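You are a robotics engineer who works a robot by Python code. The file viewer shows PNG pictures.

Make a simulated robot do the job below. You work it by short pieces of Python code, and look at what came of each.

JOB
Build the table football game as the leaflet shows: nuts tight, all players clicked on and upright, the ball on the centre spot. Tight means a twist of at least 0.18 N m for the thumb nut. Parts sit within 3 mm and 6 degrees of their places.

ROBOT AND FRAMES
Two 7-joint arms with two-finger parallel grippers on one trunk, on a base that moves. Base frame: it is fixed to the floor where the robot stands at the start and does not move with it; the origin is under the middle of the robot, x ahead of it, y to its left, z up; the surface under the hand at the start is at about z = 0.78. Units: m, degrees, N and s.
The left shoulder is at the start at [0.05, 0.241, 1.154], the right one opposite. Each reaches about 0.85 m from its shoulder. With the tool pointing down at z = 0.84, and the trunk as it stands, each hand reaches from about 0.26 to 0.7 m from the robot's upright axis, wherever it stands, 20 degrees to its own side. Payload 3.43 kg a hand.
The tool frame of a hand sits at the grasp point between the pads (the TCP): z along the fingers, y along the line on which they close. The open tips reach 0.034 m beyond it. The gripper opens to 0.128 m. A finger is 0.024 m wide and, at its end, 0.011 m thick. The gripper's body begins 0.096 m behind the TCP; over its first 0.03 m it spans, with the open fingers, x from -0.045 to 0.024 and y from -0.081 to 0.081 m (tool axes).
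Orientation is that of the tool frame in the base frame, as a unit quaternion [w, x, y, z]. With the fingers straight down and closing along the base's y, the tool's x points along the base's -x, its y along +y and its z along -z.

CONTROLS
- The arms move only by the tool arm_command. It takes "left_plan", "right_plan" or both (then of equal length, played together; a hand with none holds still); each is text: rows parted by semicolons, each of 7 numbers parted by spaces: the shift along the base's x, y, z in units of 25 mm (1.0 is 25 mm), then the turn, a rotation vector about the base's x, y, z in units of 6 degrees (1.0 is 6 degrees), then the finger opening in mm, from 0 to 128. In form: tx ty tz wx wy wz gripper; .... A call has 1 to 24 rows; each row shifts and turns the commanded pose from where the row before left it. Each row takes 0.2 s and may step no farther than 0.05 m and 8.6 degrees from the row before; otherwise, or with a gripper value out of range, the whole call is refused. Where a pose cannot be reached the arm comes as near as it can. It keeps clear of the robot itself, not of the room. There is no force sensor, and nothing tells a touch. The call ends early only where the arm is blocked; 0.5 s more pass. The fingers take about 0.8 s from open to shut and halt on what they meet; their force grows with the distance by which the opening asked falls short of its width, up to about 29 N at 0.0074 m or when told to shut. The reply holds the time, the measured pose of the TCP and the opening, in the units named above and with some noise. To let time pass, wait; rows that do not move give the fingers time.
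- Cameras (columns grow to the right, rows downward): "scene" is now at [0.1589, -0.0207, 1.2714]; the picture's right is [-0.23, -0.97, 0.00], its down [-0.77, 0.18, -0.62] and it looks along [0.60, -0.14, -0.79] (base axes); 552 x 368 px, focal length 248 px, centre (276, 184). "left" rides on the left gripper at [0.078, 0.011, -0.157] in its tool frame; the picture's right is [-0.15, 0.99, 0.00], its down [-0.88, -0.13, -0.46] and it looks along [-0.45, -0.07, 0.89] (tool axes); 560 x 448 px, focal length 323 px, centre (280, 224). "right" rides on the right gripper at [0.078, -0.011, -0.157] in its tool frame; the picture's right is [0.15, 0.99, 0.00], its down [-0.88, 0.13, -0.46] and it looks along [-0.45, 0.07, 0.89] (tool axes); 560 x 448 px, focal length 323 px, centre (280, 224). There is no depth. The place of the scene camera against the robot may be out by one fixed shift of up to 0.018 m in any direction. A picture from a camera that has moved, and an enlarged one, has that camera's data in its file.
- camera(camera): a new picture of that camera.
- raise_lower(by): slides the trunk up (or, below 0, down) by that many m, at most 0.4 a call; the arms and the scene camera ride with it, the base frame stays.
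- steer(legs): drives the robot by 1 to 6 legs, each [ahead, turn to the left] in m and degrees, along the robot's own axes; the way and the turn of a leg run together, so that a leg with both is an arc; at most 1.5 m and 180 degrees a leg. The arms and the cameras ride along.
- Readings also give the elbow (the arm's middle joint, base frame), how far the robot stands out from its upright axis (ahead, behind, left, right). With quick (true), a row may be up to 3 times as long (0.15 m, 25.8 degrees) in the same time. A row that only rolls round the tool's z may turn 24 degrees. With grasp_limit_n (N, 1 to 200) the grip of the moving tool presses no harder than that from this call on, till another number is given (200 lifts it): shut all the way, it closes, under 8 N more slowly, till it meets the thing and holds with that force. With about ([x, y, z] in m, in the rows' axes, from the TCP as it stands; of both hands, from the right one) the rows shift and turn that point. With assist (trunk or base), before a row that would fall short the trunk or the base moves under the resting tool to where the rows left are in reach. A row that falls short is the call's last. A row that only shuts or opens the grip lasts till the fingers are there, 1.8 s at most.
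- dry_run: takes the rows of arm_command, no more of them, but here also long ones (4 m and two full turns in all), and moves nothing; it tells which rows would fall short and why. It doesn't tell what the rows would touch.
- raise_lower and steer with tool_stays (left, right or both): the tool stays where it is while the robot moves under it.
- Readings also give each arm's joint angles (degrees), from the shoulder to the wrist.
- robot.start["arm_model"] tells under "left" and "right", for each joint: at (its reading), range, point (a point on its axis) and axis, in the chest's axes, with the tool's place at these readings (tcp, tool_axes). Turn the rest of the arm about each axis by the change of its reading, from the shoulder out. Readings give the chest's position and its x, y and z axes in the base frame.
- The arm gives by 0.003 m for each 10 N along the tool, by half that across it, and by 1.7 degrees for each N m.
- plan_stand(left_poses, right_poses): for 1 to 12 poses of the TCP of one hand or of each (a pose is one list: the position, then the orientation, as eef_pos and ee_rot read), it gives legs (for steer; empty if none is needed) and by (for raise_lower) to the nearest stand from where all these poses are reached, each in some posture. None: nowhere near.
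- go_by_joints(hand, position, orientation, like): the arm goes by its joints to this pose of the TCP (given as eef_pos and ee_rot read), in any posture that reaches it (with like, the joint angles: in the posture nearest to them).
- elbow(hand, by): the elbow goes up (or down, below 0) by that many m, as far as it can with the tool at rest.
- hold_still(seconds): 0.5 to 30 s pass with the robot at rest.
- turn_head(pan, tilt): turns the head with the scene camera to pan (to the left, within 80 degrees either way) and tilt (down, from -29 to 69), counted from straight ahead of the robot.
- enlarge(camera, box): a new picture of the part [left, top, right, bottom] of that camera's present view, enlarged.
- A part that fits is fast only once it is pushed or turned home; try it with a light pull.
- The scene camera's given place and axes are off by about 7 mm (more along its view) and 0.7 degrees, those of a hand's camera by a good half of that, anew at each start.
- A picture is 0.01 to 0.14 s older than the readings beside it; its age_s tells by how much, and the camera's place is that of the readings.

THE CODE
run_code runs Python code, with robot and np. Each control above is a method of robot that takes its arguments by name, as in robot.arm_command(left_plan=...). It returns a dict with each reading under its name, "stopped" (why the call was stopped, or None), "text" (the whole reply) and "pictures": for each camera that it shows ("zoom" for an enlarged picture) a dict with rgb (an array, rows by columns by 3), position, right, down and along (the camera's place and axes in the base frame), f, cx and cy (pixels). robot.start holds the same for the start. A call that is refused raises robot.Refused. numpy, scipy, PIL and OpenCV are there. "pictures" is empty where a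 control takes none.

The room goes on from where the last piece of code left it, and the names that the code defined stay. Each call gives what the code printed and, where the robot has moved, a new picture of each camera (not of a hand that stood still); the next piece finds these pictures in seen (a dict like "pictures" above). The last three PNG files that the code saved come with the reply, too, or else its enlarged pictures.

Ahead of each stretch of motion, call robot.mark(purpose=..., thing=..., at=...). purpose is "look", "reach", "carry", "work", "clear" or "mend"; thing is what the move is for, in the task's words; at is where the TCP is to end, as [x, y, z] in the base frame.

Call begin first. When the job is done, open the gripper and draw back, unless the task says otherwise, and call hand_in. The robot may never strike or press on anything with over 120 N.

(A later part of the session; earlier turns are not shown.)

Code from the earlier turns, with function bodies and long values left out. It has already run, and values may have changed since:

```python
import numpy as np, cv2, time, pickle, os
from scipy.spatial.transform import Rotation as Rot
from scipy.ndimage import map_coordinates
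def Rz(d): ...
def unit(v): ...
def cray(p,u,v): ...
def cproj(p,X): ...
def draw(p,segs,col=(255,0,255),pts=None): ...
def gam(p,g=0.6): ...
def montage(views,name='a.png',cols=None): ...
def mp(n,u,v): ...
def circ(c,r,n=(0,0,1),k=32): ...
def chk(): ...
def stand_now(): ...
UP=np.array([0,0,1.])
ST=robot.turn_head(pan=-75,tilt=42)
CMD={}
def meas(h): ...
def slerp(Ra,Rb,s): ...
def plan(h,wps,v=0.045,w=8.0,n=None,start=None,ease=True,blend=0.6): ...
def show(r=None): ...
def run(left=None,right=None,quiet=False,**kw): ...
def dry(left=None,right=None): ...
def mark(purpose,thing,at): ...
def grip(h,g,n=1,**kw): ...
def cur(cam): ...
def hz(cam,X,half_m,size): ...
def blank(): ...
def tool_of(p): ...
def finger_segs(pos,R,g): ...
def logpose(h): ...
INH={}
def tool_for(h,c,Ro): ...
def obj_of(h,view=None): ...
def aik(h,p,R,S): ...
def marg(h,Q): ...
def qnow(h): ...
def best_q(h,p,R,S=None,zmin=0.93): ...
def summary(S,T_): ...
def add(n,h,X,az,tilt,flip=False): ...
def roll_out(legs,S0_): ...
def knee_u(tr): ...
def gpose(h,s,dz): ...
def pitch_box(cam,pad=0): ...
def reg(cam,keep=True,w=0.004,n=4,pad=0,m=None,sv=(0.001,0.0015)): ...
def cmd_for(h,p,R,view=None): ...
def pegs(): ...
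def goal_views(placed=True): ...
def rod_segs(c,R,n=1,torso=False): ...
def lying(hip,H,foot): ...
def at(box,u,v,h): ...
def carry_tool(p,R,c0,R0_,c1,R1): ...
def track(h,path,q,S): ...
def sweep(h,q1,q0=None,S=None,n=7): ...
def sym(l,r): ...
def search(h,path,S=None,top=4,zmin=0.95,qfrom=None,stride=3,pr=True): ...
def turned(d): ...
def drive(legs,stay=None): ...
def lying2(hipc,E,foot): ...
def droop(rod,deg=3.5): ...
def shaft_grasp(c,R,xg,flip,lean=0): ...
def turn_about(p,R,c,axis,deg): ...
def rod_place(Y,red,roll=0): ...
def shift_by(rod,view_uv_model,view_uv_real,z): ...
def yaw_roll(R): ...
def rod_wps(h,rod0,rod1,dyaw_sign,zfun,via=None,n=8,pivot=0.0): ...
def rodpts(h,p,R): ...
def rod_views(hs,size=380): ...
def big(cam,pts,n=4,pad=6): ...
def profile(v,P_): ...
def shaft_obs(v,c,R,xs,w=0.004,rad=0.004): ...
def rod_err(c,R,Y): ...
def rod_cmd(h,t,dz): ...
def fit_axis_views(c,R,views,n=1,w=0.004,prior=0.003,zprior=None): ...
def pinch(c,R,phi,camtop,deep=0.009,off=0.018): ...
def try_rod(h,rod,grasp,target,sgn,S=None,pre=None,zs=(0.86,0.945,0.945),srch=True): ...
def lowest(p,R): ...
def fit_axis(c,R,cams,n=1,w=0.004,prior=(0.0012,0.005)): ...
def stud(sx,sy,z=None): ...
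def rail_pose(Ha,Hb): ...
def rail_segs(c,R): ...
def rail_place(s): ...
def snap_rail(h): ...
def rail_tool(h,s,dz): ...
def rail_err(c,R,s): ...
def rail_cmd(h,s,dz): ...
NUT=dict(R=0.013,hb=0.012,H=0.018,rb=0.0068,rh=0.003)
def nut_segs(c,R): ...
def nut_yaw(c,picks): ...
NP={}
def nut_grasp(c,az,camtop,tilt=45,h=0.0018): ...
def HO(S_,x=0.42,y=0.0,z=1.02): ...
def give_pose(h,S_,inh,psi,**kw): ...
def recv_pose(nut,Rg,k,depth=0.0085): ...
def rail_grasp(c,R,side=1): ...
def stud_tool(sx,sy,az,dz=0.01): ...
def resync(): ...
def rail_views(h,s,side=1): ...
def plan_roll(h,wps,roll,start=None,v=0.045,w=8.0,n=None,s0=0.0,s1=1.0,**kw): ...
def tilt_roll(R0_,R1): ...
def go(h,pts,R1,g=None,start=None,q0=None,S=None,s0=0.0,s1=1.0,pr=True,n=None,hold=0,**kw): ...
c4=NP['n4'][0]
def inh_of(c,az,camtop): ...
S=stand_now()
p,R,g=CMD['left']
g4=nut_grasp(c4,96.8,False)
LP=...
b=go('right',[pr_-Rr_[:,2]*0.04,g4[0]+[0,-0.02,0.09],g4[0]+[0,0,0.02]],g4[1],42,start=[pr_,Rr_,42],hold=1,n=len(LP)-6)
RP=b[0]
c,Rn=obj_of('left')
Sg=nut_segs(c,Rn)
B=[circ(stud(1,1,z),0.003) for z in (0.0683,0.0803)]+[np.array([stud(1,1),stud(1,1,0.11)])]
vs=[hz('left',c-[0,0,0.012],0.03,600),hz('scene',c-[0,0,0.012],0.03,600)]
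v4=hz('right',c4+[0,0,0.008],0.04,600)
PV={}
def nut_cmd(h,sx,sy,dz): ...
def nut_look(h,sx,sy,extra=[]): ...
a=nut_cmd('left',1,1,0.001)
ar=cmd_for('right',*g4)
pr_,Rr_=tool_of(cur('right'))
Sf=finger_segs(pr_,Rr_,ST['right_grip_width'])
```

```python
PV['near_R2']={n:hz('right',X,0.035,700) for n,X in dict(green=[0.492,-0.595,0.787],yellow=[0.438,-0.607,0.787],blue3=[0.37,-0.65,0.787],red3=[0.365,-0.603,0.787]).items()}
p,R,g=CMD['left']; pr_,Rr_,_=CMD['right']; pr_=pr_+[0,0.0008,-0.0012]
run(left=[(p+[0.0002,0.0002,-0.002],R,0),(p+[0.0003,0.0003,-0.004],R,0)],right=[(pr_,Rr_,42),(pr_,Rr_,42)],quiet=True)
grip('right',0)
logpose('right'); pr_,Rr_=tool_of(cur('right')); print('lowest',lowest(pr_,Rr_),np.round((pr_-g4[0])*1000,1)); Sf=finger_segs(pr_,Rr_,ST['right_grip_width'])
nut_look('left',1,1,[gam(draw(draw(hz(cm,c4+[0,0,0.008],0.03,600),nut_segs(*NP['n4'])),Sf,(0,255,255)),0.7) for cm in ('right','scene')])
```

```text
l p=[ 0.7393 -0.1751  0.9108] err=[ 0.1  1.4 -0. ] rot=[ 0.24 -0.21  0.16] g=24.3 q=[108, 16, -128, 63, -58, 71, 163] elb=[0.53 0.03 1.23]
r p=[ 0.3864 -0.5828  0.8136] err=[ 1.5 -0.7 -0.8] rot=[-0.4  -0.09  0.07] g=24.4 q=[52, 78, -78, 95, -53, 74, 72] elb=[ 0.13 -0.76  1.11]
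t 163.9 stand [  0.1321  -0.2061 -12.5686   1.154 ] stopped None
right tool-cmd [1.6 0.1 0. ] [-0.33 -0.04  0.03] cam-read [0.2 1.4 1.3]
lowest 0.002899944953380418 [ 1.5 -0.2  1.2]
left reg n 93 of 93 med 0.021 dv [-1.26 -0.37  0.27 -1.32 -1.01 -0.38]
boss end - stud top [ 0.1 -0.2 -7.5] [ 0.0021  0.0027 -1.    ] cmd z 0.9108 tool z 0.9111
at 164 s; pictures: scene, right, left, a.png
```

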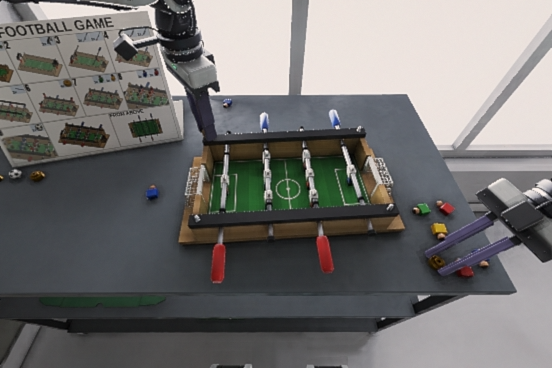

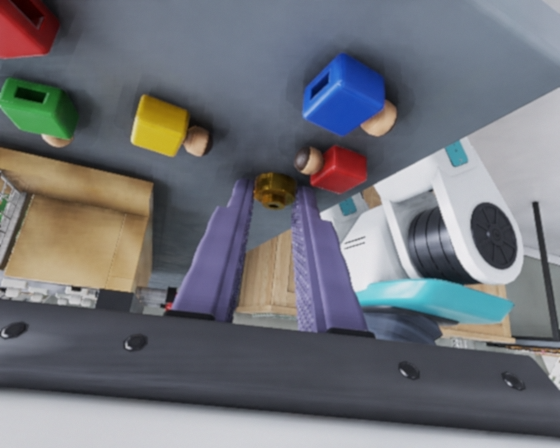

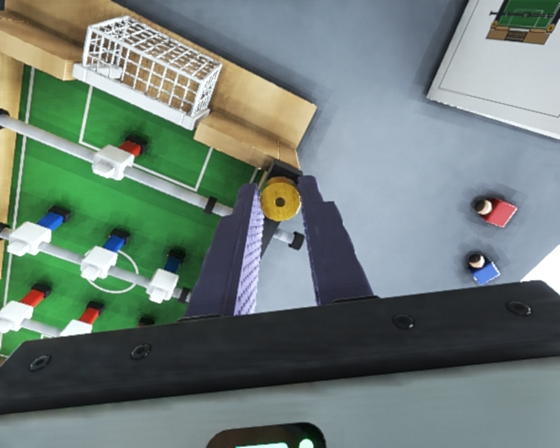

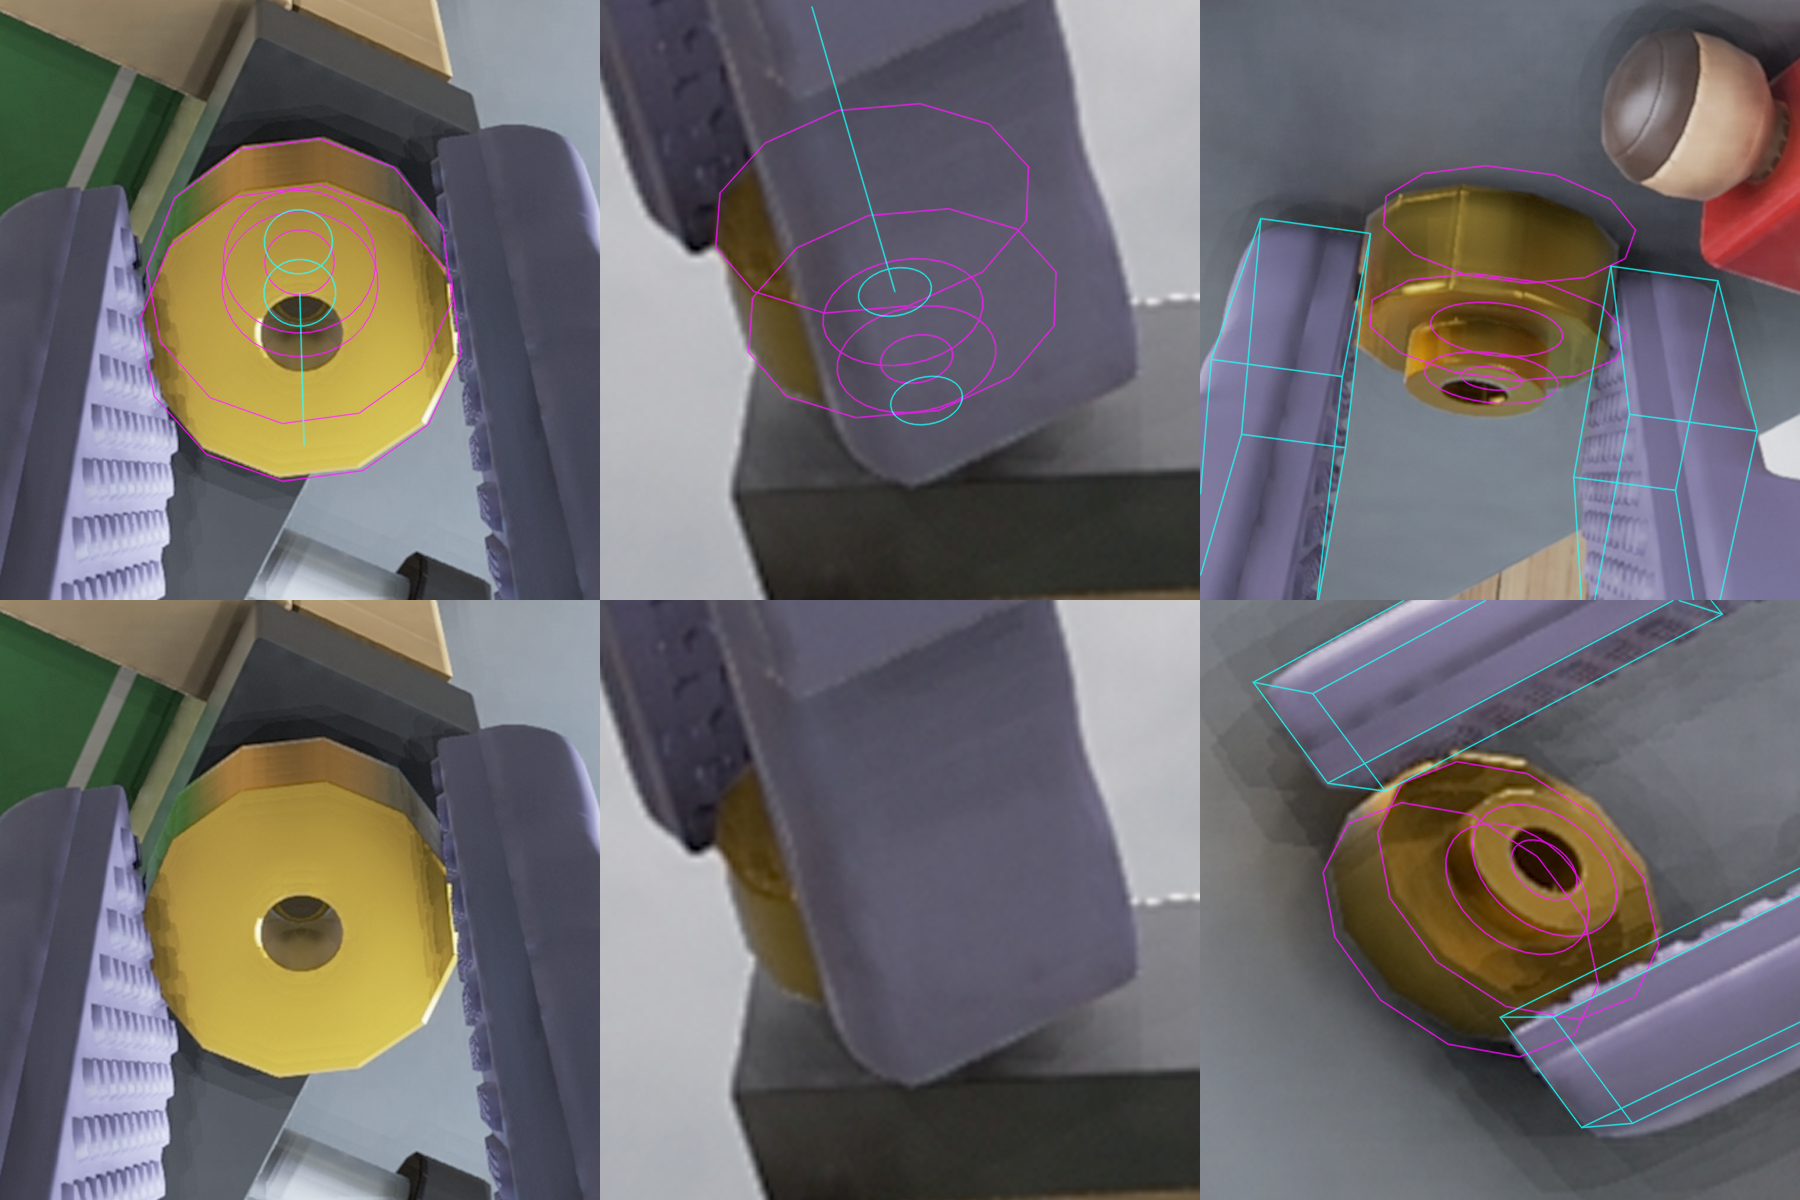

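```python
pr_,Rr_=tool_of(cur('right')); t_=Rr_.T@(c4+[0,0,0.0013]-pr_); t_[1]=0
INH['right']=(t_,inh_of(c4,96.8,False)[1]); print(np.round(t_*1000,1),np.round(inh_of(c4,96.8,False)[0]*1000,1))
p,R,g=CMD['left']; pr_,Rr_,_=CMD['right']
mark('work','thumb nut',p-[0,0,0.0045])
run(left=[(p-[0,0,0.001*k],R,0) for k in (1,2,3)],right=plan('right',[(pr_+[0,0,0.06],Rr_,0)],n=3))
nut_look('left',1,1)
```

```text
[12.8  0.  35.5] [13.3 -0.  35.3]
l p=[ 0.7393 -0.1751  0.9108] err=[0.1 1.4 3. ] rot=[ 0.24 -0.21  0.16] g=24.3 q=[108, 16, -128, 63, -58, 71, 163] elb=[0.53 0.03 1.24]
r p=[ 0.3852 -0.5818  0.8739] err=[ 0.3  0.3 -0.5] rot=[-0.02  0.11  0.06] g=24.4 q=[56, 82, -74, 100, -52, 79, 79] elb=[ 0.12 -0.76  1.12]
t 165.1 stand [  0.1315  -0.206  -12.5686   1.154 ] stopped None
left reg n 93 of 93 med 0.023 dv [-1.27 -0.37  0.28 -1.2  -1.01 -0.2 ]
boss end - stud top [ 0.1 -0.2 -7.5] [ 0.0022  0.003  -1.    ] cmd z 0.9078 tool z 0.9111
at 165 s; pictures: scene, right, a.png
```

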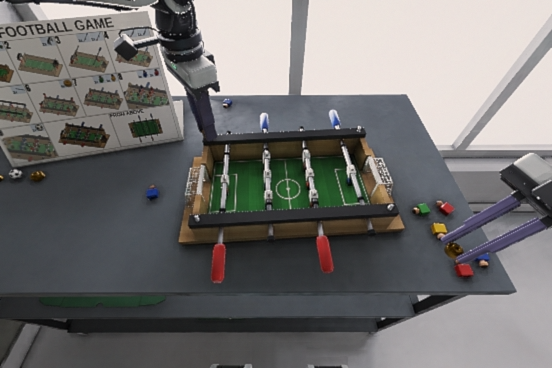

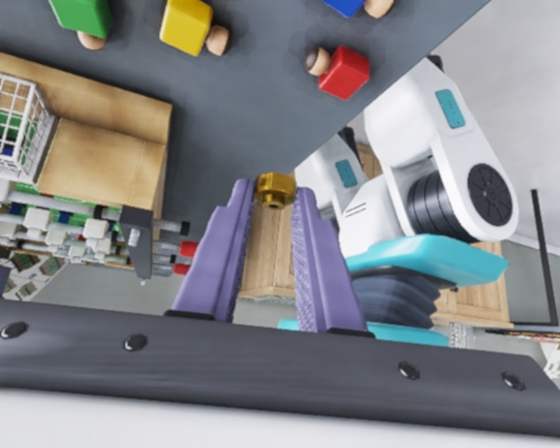

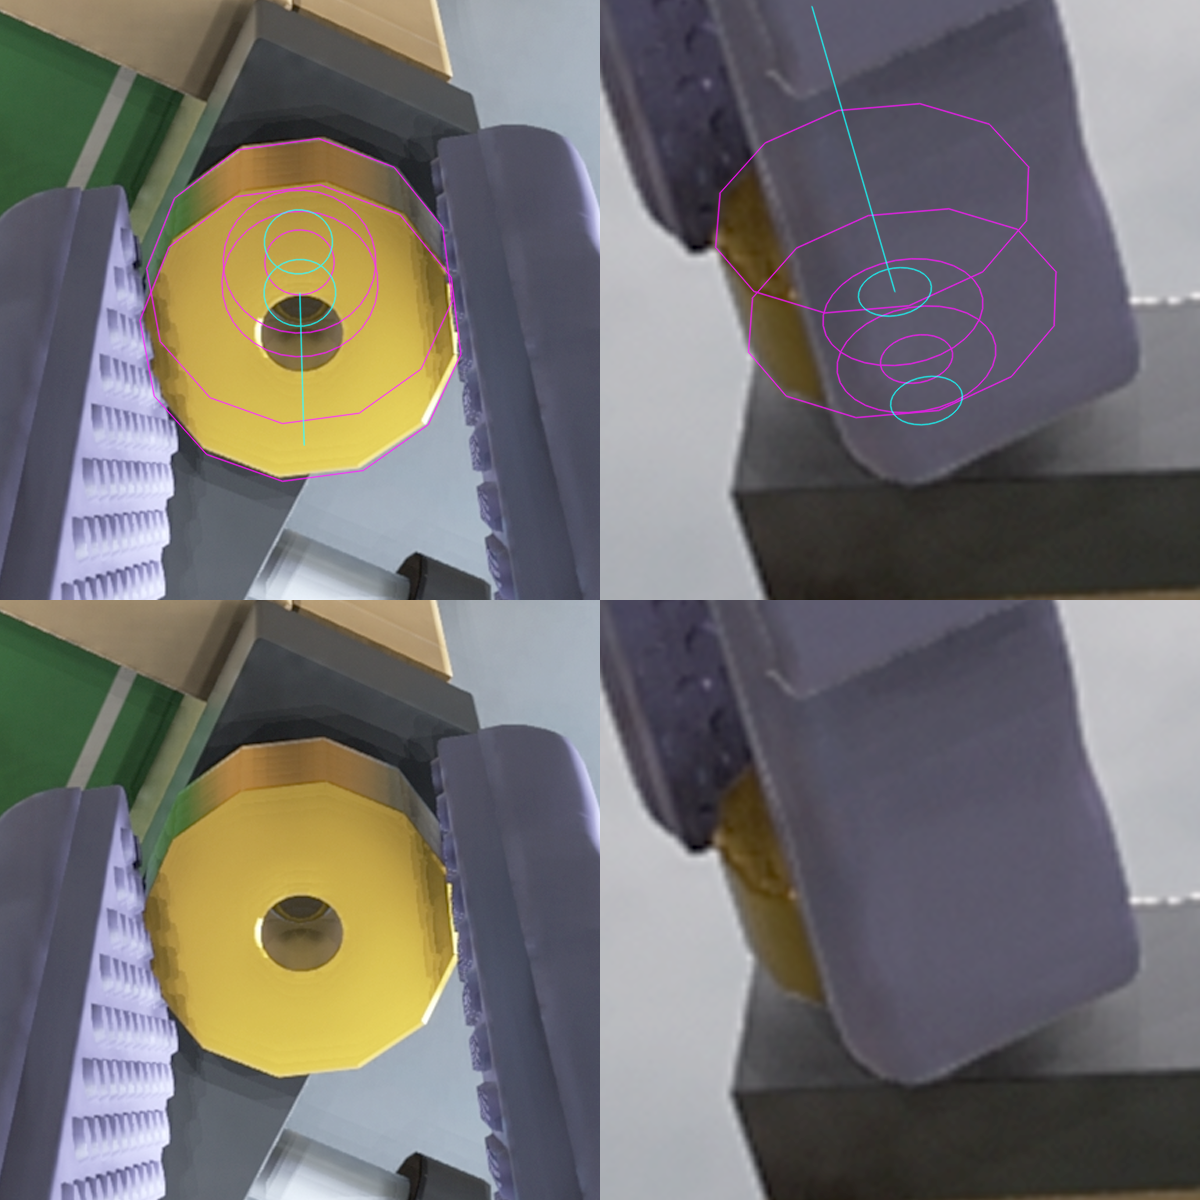

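```python
def roll_path(h,deg,dz=0.0,g=None,step=23.5,start=None,ease=True):
    p,R,g0=start or CMD[h]; n=int(np.ceil(abs(deg)/step+(0.5 if ease else 0))); sp=np.ones(n)
    if ease and n>2: sp[-1]=0.5
    s=np.cumsum(sp)/sp.sum()
    return [(p+[0,0,dz*x],R@Rz(deg*x),g0 if g is None else g) for x in s]
run(left=roll_path('left',150))
nut_look('left',1,1)
```

```text
l p=[ 0.7395 -0.1753  0.9104] err=[0.3 1.2 2.6] rot=[ 0.09 -0.34 -0.02] g=24.3 q=[101, 20, -113, 63, -72, 78, 16] elb=[0.54 0.04 1.2 ]
r p=[ 0.3854 -0.5821  0.8736] err=[ 0.5  0.  -0.8] rot=[0.05 0.19 0.09] g=24.4 q=[56, 82, -74, 100, -52, 79, 79] elb=[ 0.12 -0.76  1.12]
t 167.1 stand [  0.1318  -0.2056 -12.5742   1.1541] stopped None
left reg n 102 of 102 med 0.066 dv [-0.44  0.21  0.05 -0.48 -0.36 -0.55]
boss end - stud top [ 0.1 -0.2 -8.3] [ 0.006  -0.0021 -1.    ] cmd z 0.9078 tool z 0.9103
at 167 s; pictures: scene, left, a.png
```

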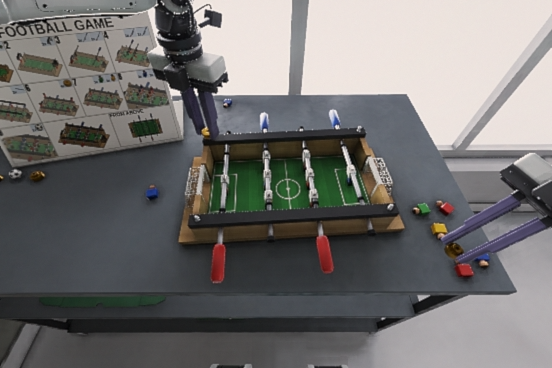

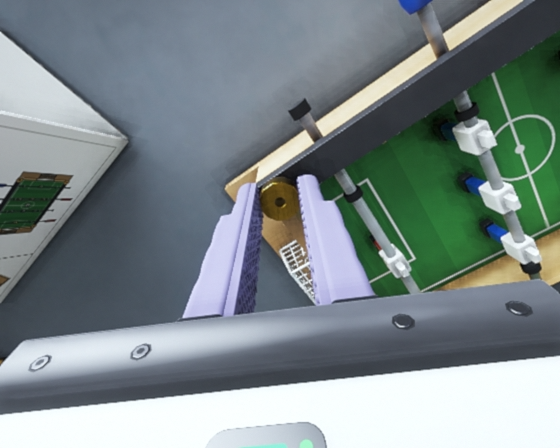

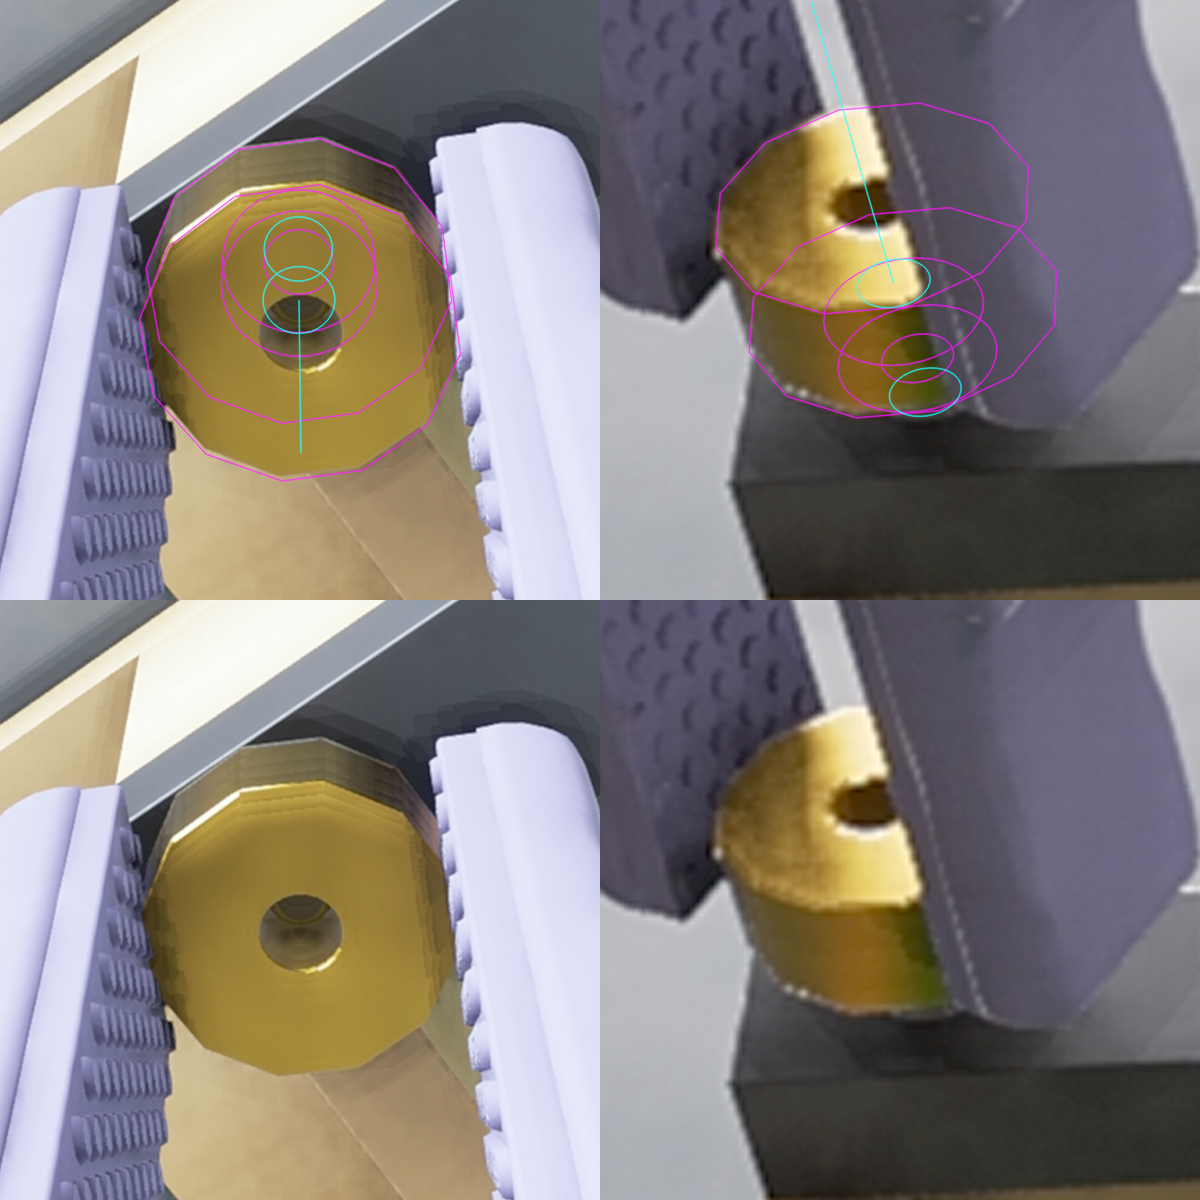

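```python
run(left=roll_path('left',182))
nut_look('left',1,1)
```

```text
l p=[ 0.7395 -0.1757  0.9103] err=[0.3 0.8 2.5] rot=[-0.13 -0.27  0.17] g=24.2 q=[95, 22, -102, 63, -82, 83, -164] elb=[0.54 0.05 1.18]
r p=[ 0.3855 -0.5821  0.8734] err=[ 0.6  0.  -1. ] rot=[0.05 0.19 0.09] g=24.4 q=[56, 82, -74, 100, -52, 79, 79] elb=[ 0.12 -0.76  1.12]
t 169.3 stand [  0.1321  -0.2057 -12.5742   1.1542] stopped None
left reg n 112 of 112 med 0.017 dv [-0.72 -0.7   0.03  1.14  0.09  1.04]
boss end - stud top [ 0.3 -0.2 -8.5] [ 0.0027  0.0007 -1.    ] cmd z 0.9078 tool z 0.9101
at 169 s; pictures: scene, left, a.png
```

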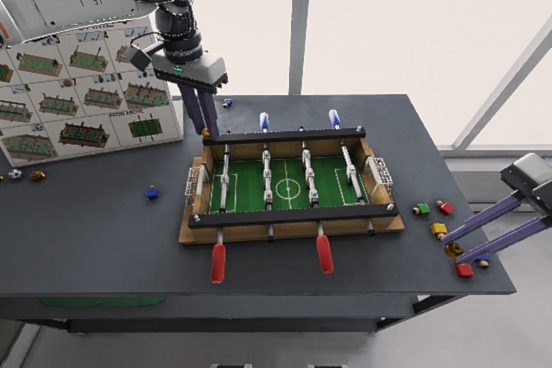

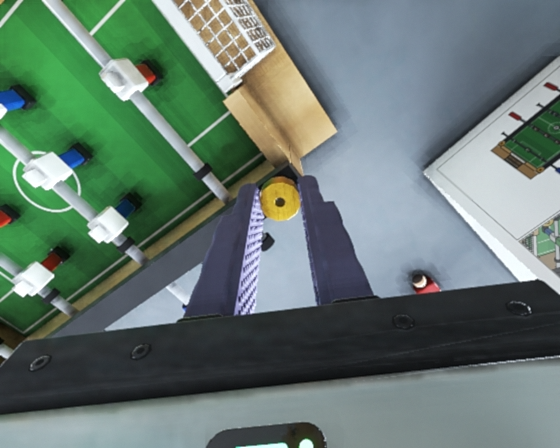

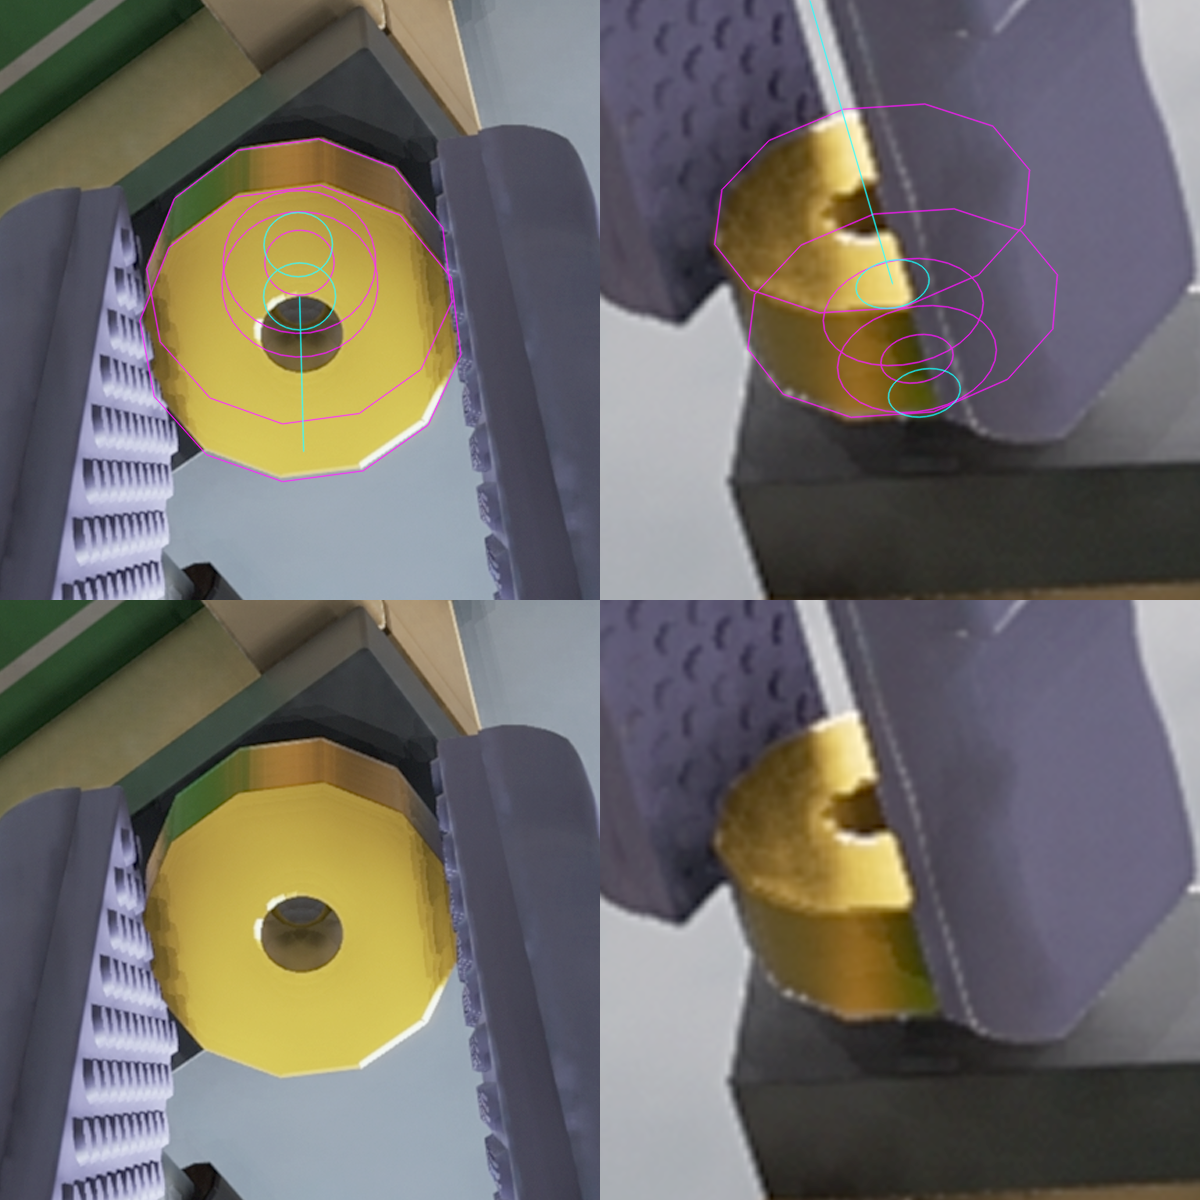

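```python
def hold(h,g=None): return [(CMD[h][0],CMD[h][1],CMD[h][2] if g is None else g)]
OTHER={'left':'right','right':'left'}
def unwind(h,deg=330,gopen=33,other=None,gclose=21):
    """open, roll back, shut"""
    p,R,_=CMD[h]; P_=[(p,R,gopen)]+roll_path(h,-deg,g=gopen,step=23.8,ease=False); P_+=[(p,P_[-1][1],gclose)]
    kw={h:P_}
    if other: kw[OTHER[h]]=hold(OTHER[h])+other
    run(quiet=True,**kw)
def turn(h,deg=330,other=None):
    kw={h:roll_path(h,deg,step=23.8,ease=False)}
    if other: kw[OTHER[h]]=other
    run(quiet=True,**kw)
def brief(h):
    p,R=meas(h); print(f"  {h[0]} t={ST['t']:.1f} err={np.round((p-CMD[h][0])*1000,1)} yaw={np.degrees(Rot.from_matrix(R@CMD[h][1].T).as_rotvec())[2]:.2f} g={ST[h+'_grip_width']*1000:.1f} q7={ST[h+'_joint angles'][6]:.0f}")
S=stand_now(); gp,nt=give_pose('right',S,INH['right'],90,x=0.44)
pr_=CMD['right'][0]
b=go('right',[(pr_+gp[0])/2+[-0.02,-0.02,0.06],gp[0]],gp[1],0,n=28); RP=b[0]
for x in RP[::3]: print(np.round(x[0],3),round(lowest(x[0],x[1]),3),'cam',np.round(x[0]+x[1]@[0.09,0,-0.157],3))
dry(right=RP); blank()
```

```text
go right n=28 roll=-166 m=36 ez=1.09 jump=5 [72, 41, -58, 107, -76, 73, -28]
[ 0.388 -0.578  0.881] 0.068 cam [ 0.413 -0.75   0.928]
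[ 0.402 -0.555  0.911] 0.095 cam [ 0.451 -0.721  0.964]
[ 0.416 -0.532  0.942] 0.123 cam [ 0.484 -0.687  1.008]
[ 0.43  -0.51   0.973] 0.153 cam [ 0.511 -0.649  1.056]
[ 0.445 -0.486  1.001] 0.183 cam [ 0.53  -0.607  1.106]
[ 0.464 -0.458  1.018] 0.199 cam [ 0.544 -0.56   1.145]
[ 0.488 -0.426  1.023] 0.203 cam [ 0.553 -0.509  1.17 ]
[ 0.511 -0.393  1.028] 0.209 cam [ 0.555 -0.46   1.19 ]
[ 0.535 -0.361  1.032] 0.217 cam [ 0.55  -0.414  1.205]
[ 0.554 -0.335  1.036] 0.225 cam [ 0.544 -0.381  1.211]
DRY every row is in reach
at 169 s; pictures: scene, z.png
```

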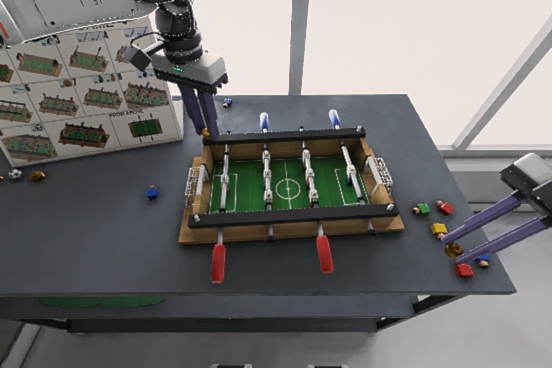

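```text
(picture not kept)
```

```python
unwind('left',other=RP[:14]); brief('left')
turn('left',other=RP[14:]); brief('left'); show()
nut_look('left',1,1)
```

```text
l t=173.9 err=[0.1 0.7 0.4] yaw=-0.32 g=24.8 q7=161
  l t=177.4 err=[ 0.9  1.6 -0. ] yaw=-0.09 g=24.8 q7=-165
l p=[ 0.7401 -0.1749  0.9078] err=[ 0.9  1.6 -0. ] rot=[ 0.23 -0.27 -0.09] g=24.8 q=[97, 22, -104, 63, -80, 83, -165] elb=[0.54 0.05 1.17]
r p=[ 0.5564 -0.3346  1.0342] err=[ 2.3  0.2 -1.9] rot=[ 0.08 -0.17  0.02] g=24.4 q=[75, 42, -61, 107, -74, 72, -29] elb=[ 0.32 -0.7   1.09]
t 177.4 stand [  0.1323  -0.2073 -12.5742   1.1459] stopped None
left reg n 110 of 110 med 0.01 dv [-1.14 -0.65  0.41 -0.92 -0.04 -0.55]
boss end - stud top [  0.6  -0.3 -11.1] [ 0.0008  0.0031 -1.    ] cmd z 0.9078 tool z 0.9075
at 177 s; pictures: scene, right, a.png
```

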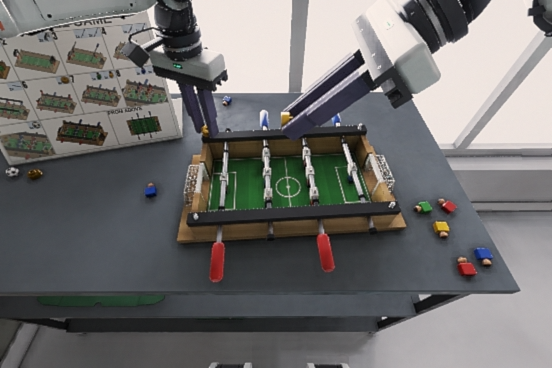

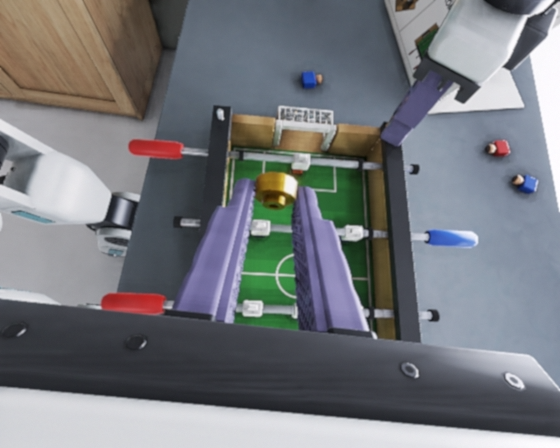

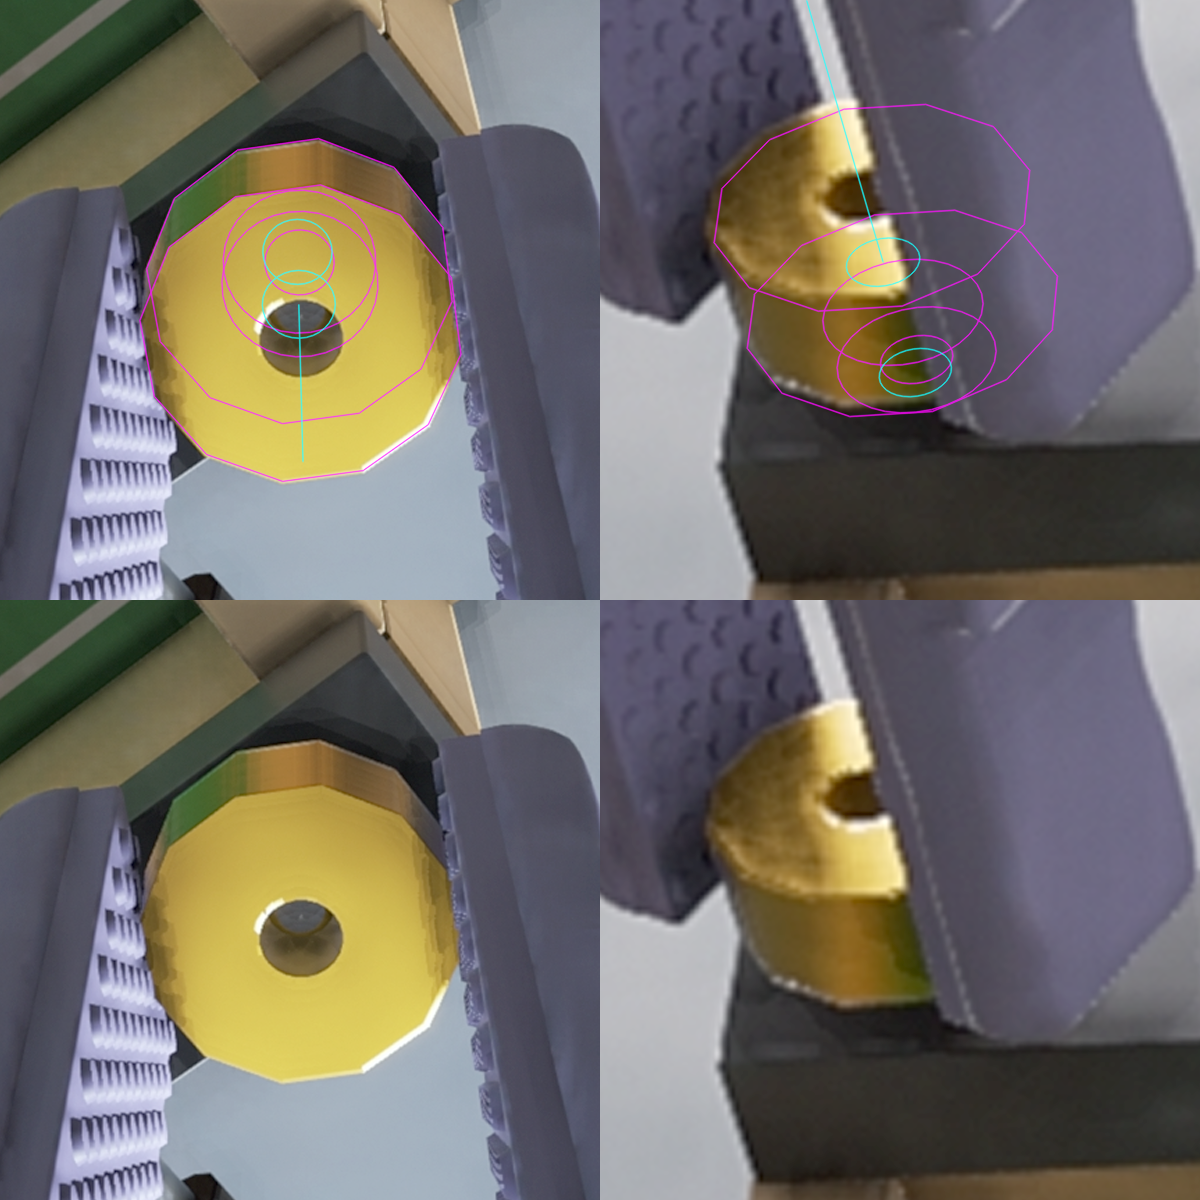

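```python
def axis_h(pick,sx,sy):
    o,d=cray(*pick); s=stud(sx,sy,0.0683); A=np.stack([d,-UP],1); x=np.linalg.lstsq(A,s-o,rcond=None)[0]
    return round((x[1]-NUT['H'])*1000,2),round(np.linalg.norm(A@x-(s-o))*1000,2)
print(axis_h(mp('a',858,796),1,1),axis_h(mp('a',301,938),1,1))
def nut_views(sx,sy,cams,gap=0.0,yaw=None):
    c=stud(sx,sy,0.0683+NUT['H']+gap); R_=Rz(yaw or 0)@np.diag([1.,-1,-1]); S_=nut_segs(c,R_)+[circ(c,0.0032)]
    vs=[hz(cm,c-[0,0,0.008],0.025,600) for cm in cams]
    montage([gam(draw(v,S_),0.7) for v in vs]+[gam(v,0.7) for v in vs],'a.png',len(vs))
reg('right',keep=False)
nut_views(1,1,['left','scene','right'],0.0026)
```

```text
(np.float64(2.63), np.float64(0.45)) (np.float64(2.56), np.float64(0.1))
right reg n 122 of 122 med 0.055 dv [-0.37 -0.03 -0.17 -0.47  0.06 -0.65]
at 177 s; pictures: a.png
```

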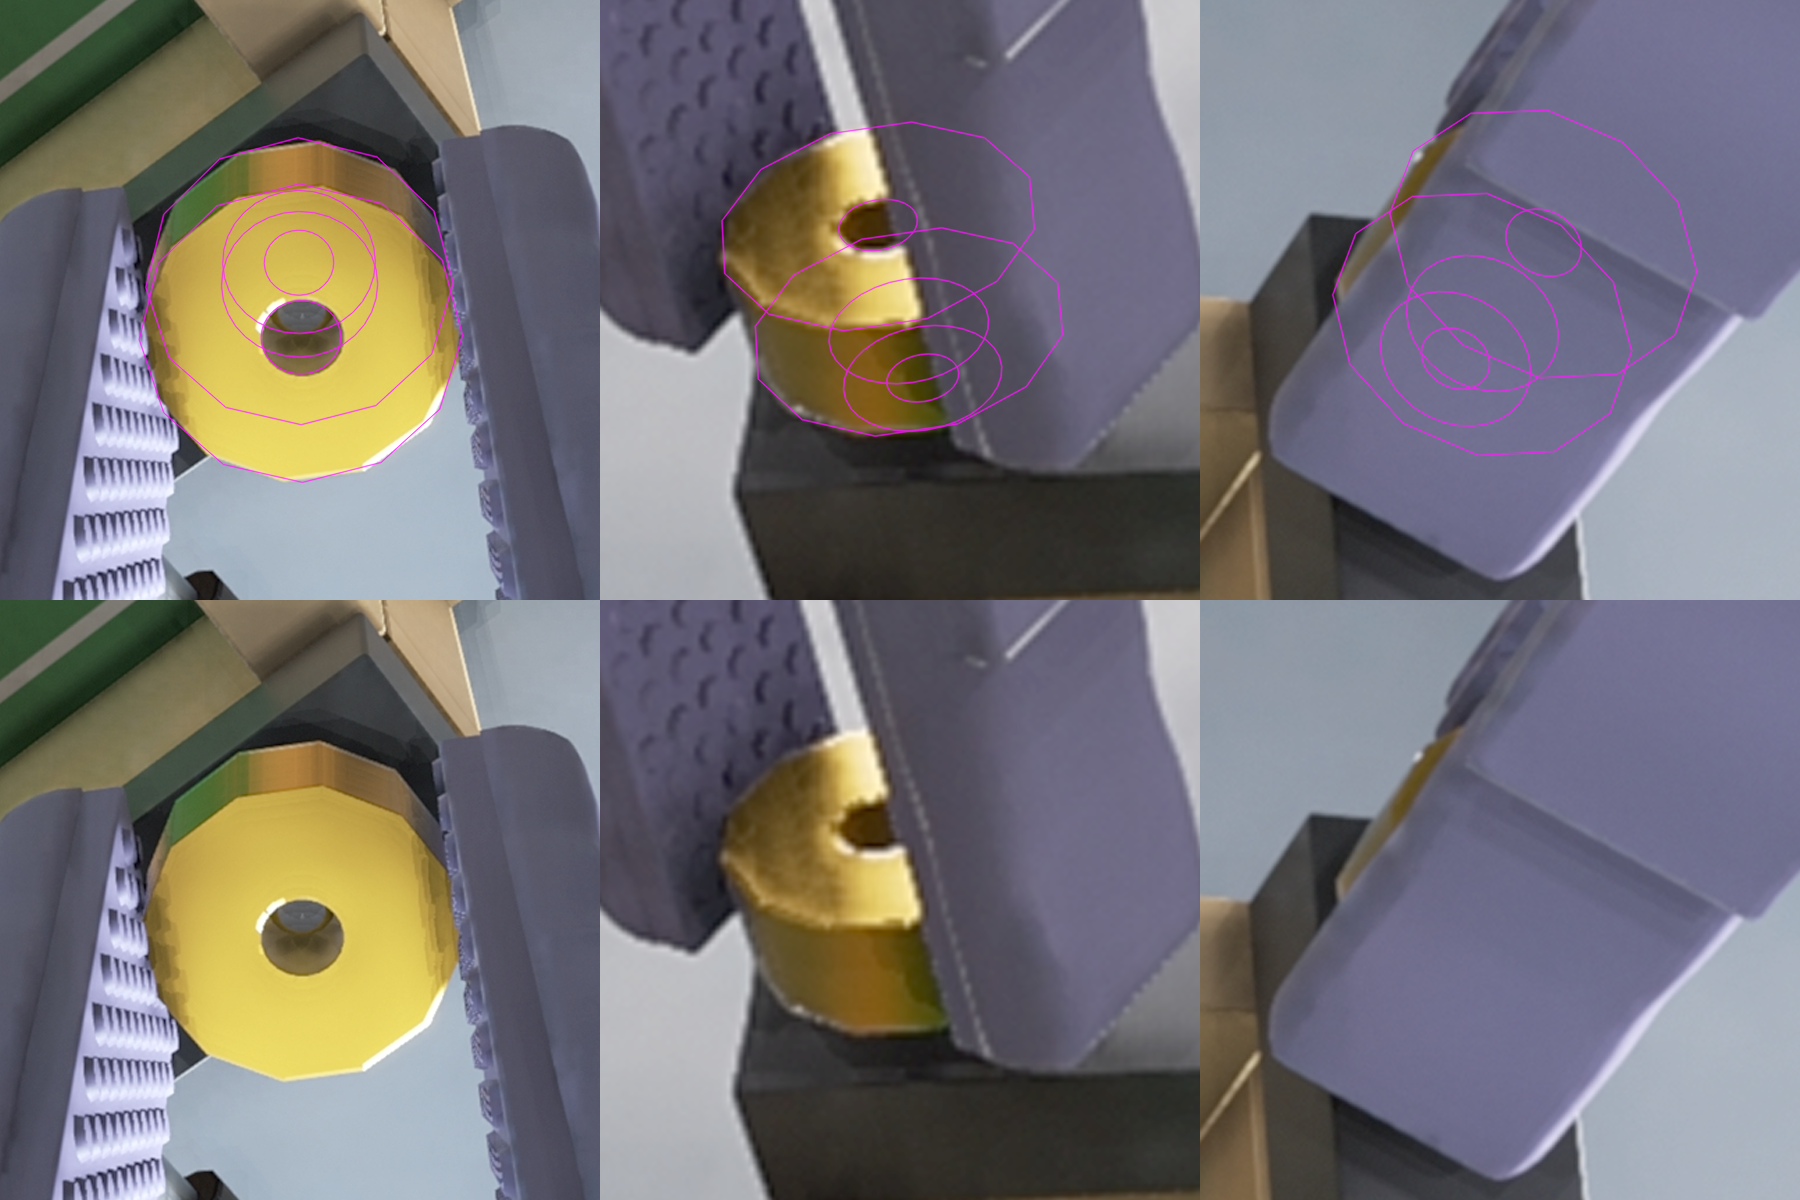

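```python
for k in range(2):
    unwind('left'); brief('left'); turn('left'); brief('left')
reg('left',keep=False); logpose('left')
nut_views(1,1,['left','scene'],0.00077)
```

```text
l t=182.0 err=[0.6 2.  0.3] yaw=0.26 g=24.8 q7=161
  l t=185.2 err=[ 0.4  2.  -0.5] yaw=-0.30 g=24.7 q7=-164
  l t=189.5 err=[-0.5  1.2  1.1] yaw=0.00 g=24.8 q7=161
  l t=192.7 err=[ 0.   1.9 -0.7] yaw=-0.09 g=24.7 q7=-164
left reg n 110 of 110 med 0.014 dv [-0.26 -1.42  1.15  1.48  0.19 -1.32]
left tool-cmd [0.  0.6 0.3] [-0.2  -0.22 -0.12] cam-read [ 0.4 -0.5 -0.1]
at 193 s; pictures: scene, a.png
```

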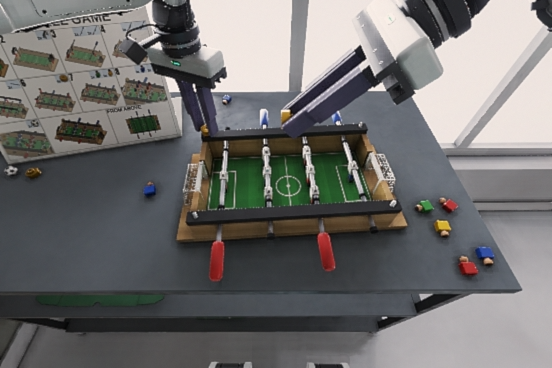

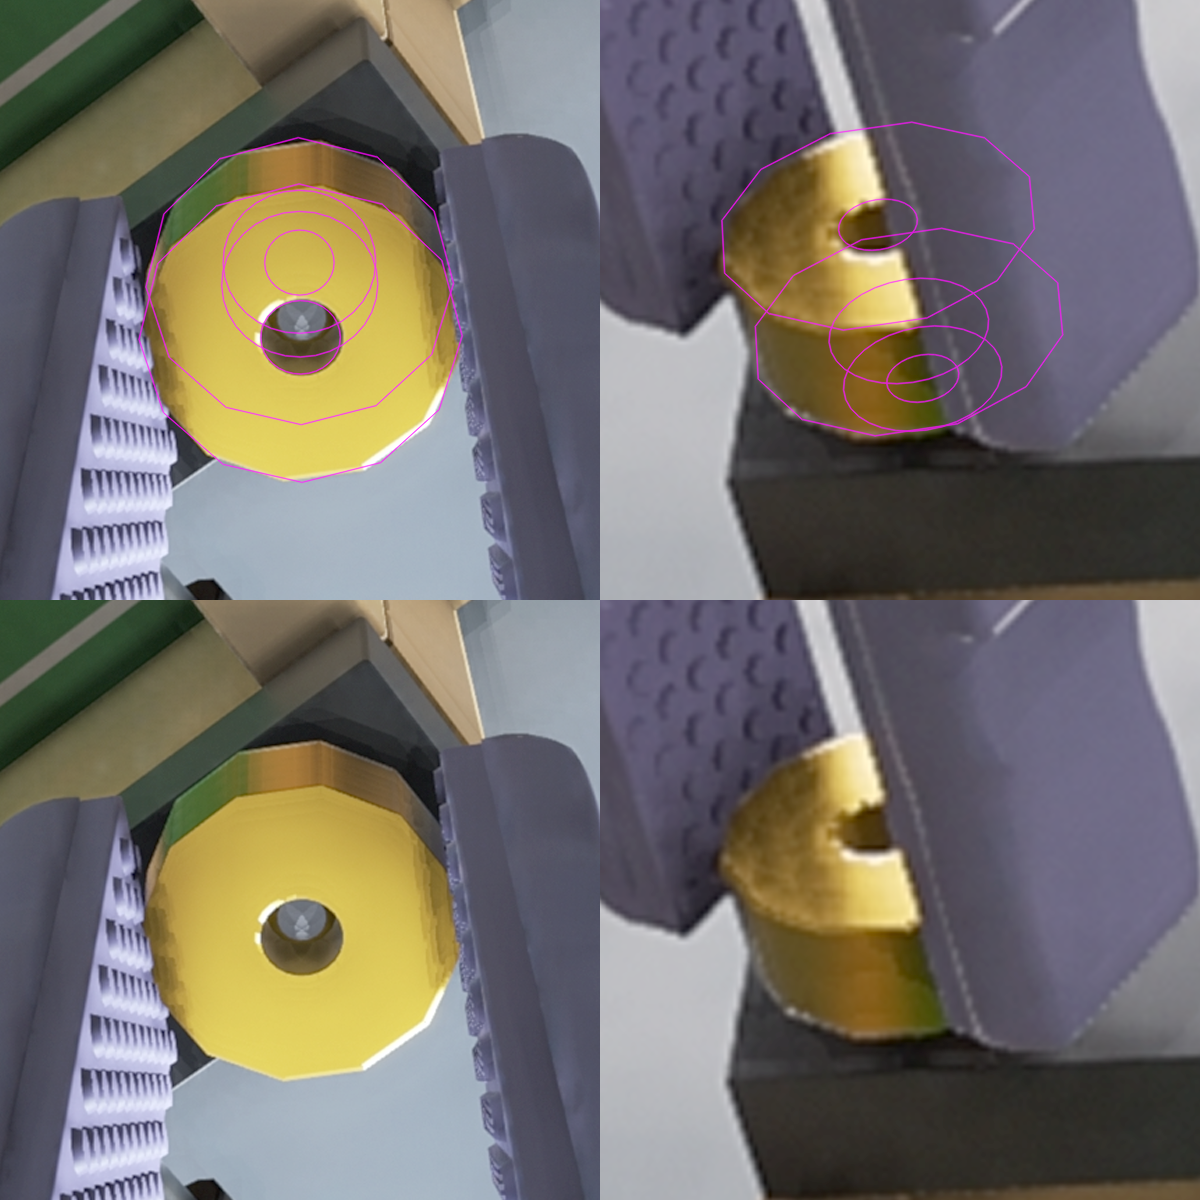

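```python
def nut_fit(h,sx,sy,gap,v=None):
    """yaw (mod 30) and gap of a nut on its stud from the hand camera; returns yaw of the flats against the tool"""
    c=stud(sx,sy,0.0683+NUT['H']+gap); v=v or hz(h,c-[0,0,0.004],0.02,600)
    im=np.sqrt(v['rgb'].astype(np.float32)); gx=np.stack([cv2.Sobel(cv2.GaussianBlur(im[...,k],(0,0),1.2),cv2.CV_32F,1,0) for k in range(3)],2); gy=np.stack([cv2.Sobel(cv2.GaussianBlur(im[...,k],(0,0),1.2),cv2.CV_32F,0,1) for k in range(3)],2)
    pos,Rt=tool_of(cur(h)); ty=np.degrees(np.arctan2(Rt[1,1],Rt[0,1])); s=np.linspace(0.08,0.92,10)
    def score(x):
        yaw,dx,dy,r=x; t=np.radians(ty+yaw+15+30*np.arange(13)); V=c+[dx,dy,0]+np.c_[np.cos(t),np.sin(t),0*t]*r; uv=cproj(v,V)-0.5; sc=0
        for k in range(12):
            m_=(t[k]+t[k+1])/2-np.radians(ty)
            if abs(np.cos(m_))>0.93: continue
            P_=uv[k]+np.outer(s,uv[k+1]-uv[k]); n=unit([uv[k+1,1]-uv[k,1],uv[k,0]-uv[k+1,0]])
            gn=np.stack([map_coordinates(gx[...,j],[P_[:,1],P_[:,0]],order=1)*n[0]+map_coordinates(gy[...,j],[P_[:,1],P_[:,0]],order=1)*n[1] for j in range(3)],1)
            sc+=np.sqrt(np.linalg.norm(gn,axis=1)).mean()
        return -sc
    from scipy.optimize import minimize
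    best=min((minimize(lambda x:score([x[0]*3,x[1]*3e-4,x[2]*3e-4,0.0129+x[3]*1e-4]),[y/3,0,0,0],method='Nelder-Mead',options=dict(initial_simplex=np.array([y/3,0,0,0])+np.r_[np.zeros((1,4)),np.eye(4)],xatol=0.05,fatol=0.005)) for y in (-12,-6,0,6,12)),key=lambda r:r.fun)
    x=best.x; yaw=(x[0]*3+15)%30-15; print(f'  nut flats against fingers {yaw:.1f} deg (ccw +), off {x[1]*0.3:.2f},{x[2]*0.3:.2f} R {12.9+x[3]*0.1:.2f} score {-best.fun:.1f}')
    return ty+yaw
def true_yaw(h):
    pos,Rt=tool_of(cur(h)); return np.degrees(Rot.from_matrix(Rt@CMD[h][1].T).as_rotvec())[2]
y=nut_fit('left',1,1,0.00077)
unwind('left'); brief('left'); turn('left',238); brief('left')
reg('left',keep=False); logpose('left'); y=nut_fit('left',1,1,0.0001)
nut_views(1,1,['left','scene'],0.0001,y)
```

```text
nut flats against fingers -0.4 deg (ccw +), off 0.10,0.05 R 12.98 score 32.3
  l t=197.6 err=[ 0.2  1.7 -0.2] yaw=0.10 g=24.8 q7=160
  l t=200.2 err=[ 0.1  1.4 -0.4] yaw=0.18 g=24.8 q7=-73
left reg n 81 of 81 med 0.016 dv [-0.4  -0.78  0.88 -0.14 -0.37  0.12]
left tool-cmd [0.2 0.  0.6] [0.12 0.33 0.18] cam-read [ 0.7 -0.8  0.4]
  nut flats against fingers 3.1 deg (ccw +), off 0.33,-0.30 R 13.00 score 32.2
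at 200 s; pictures: scene, left, a.png
```

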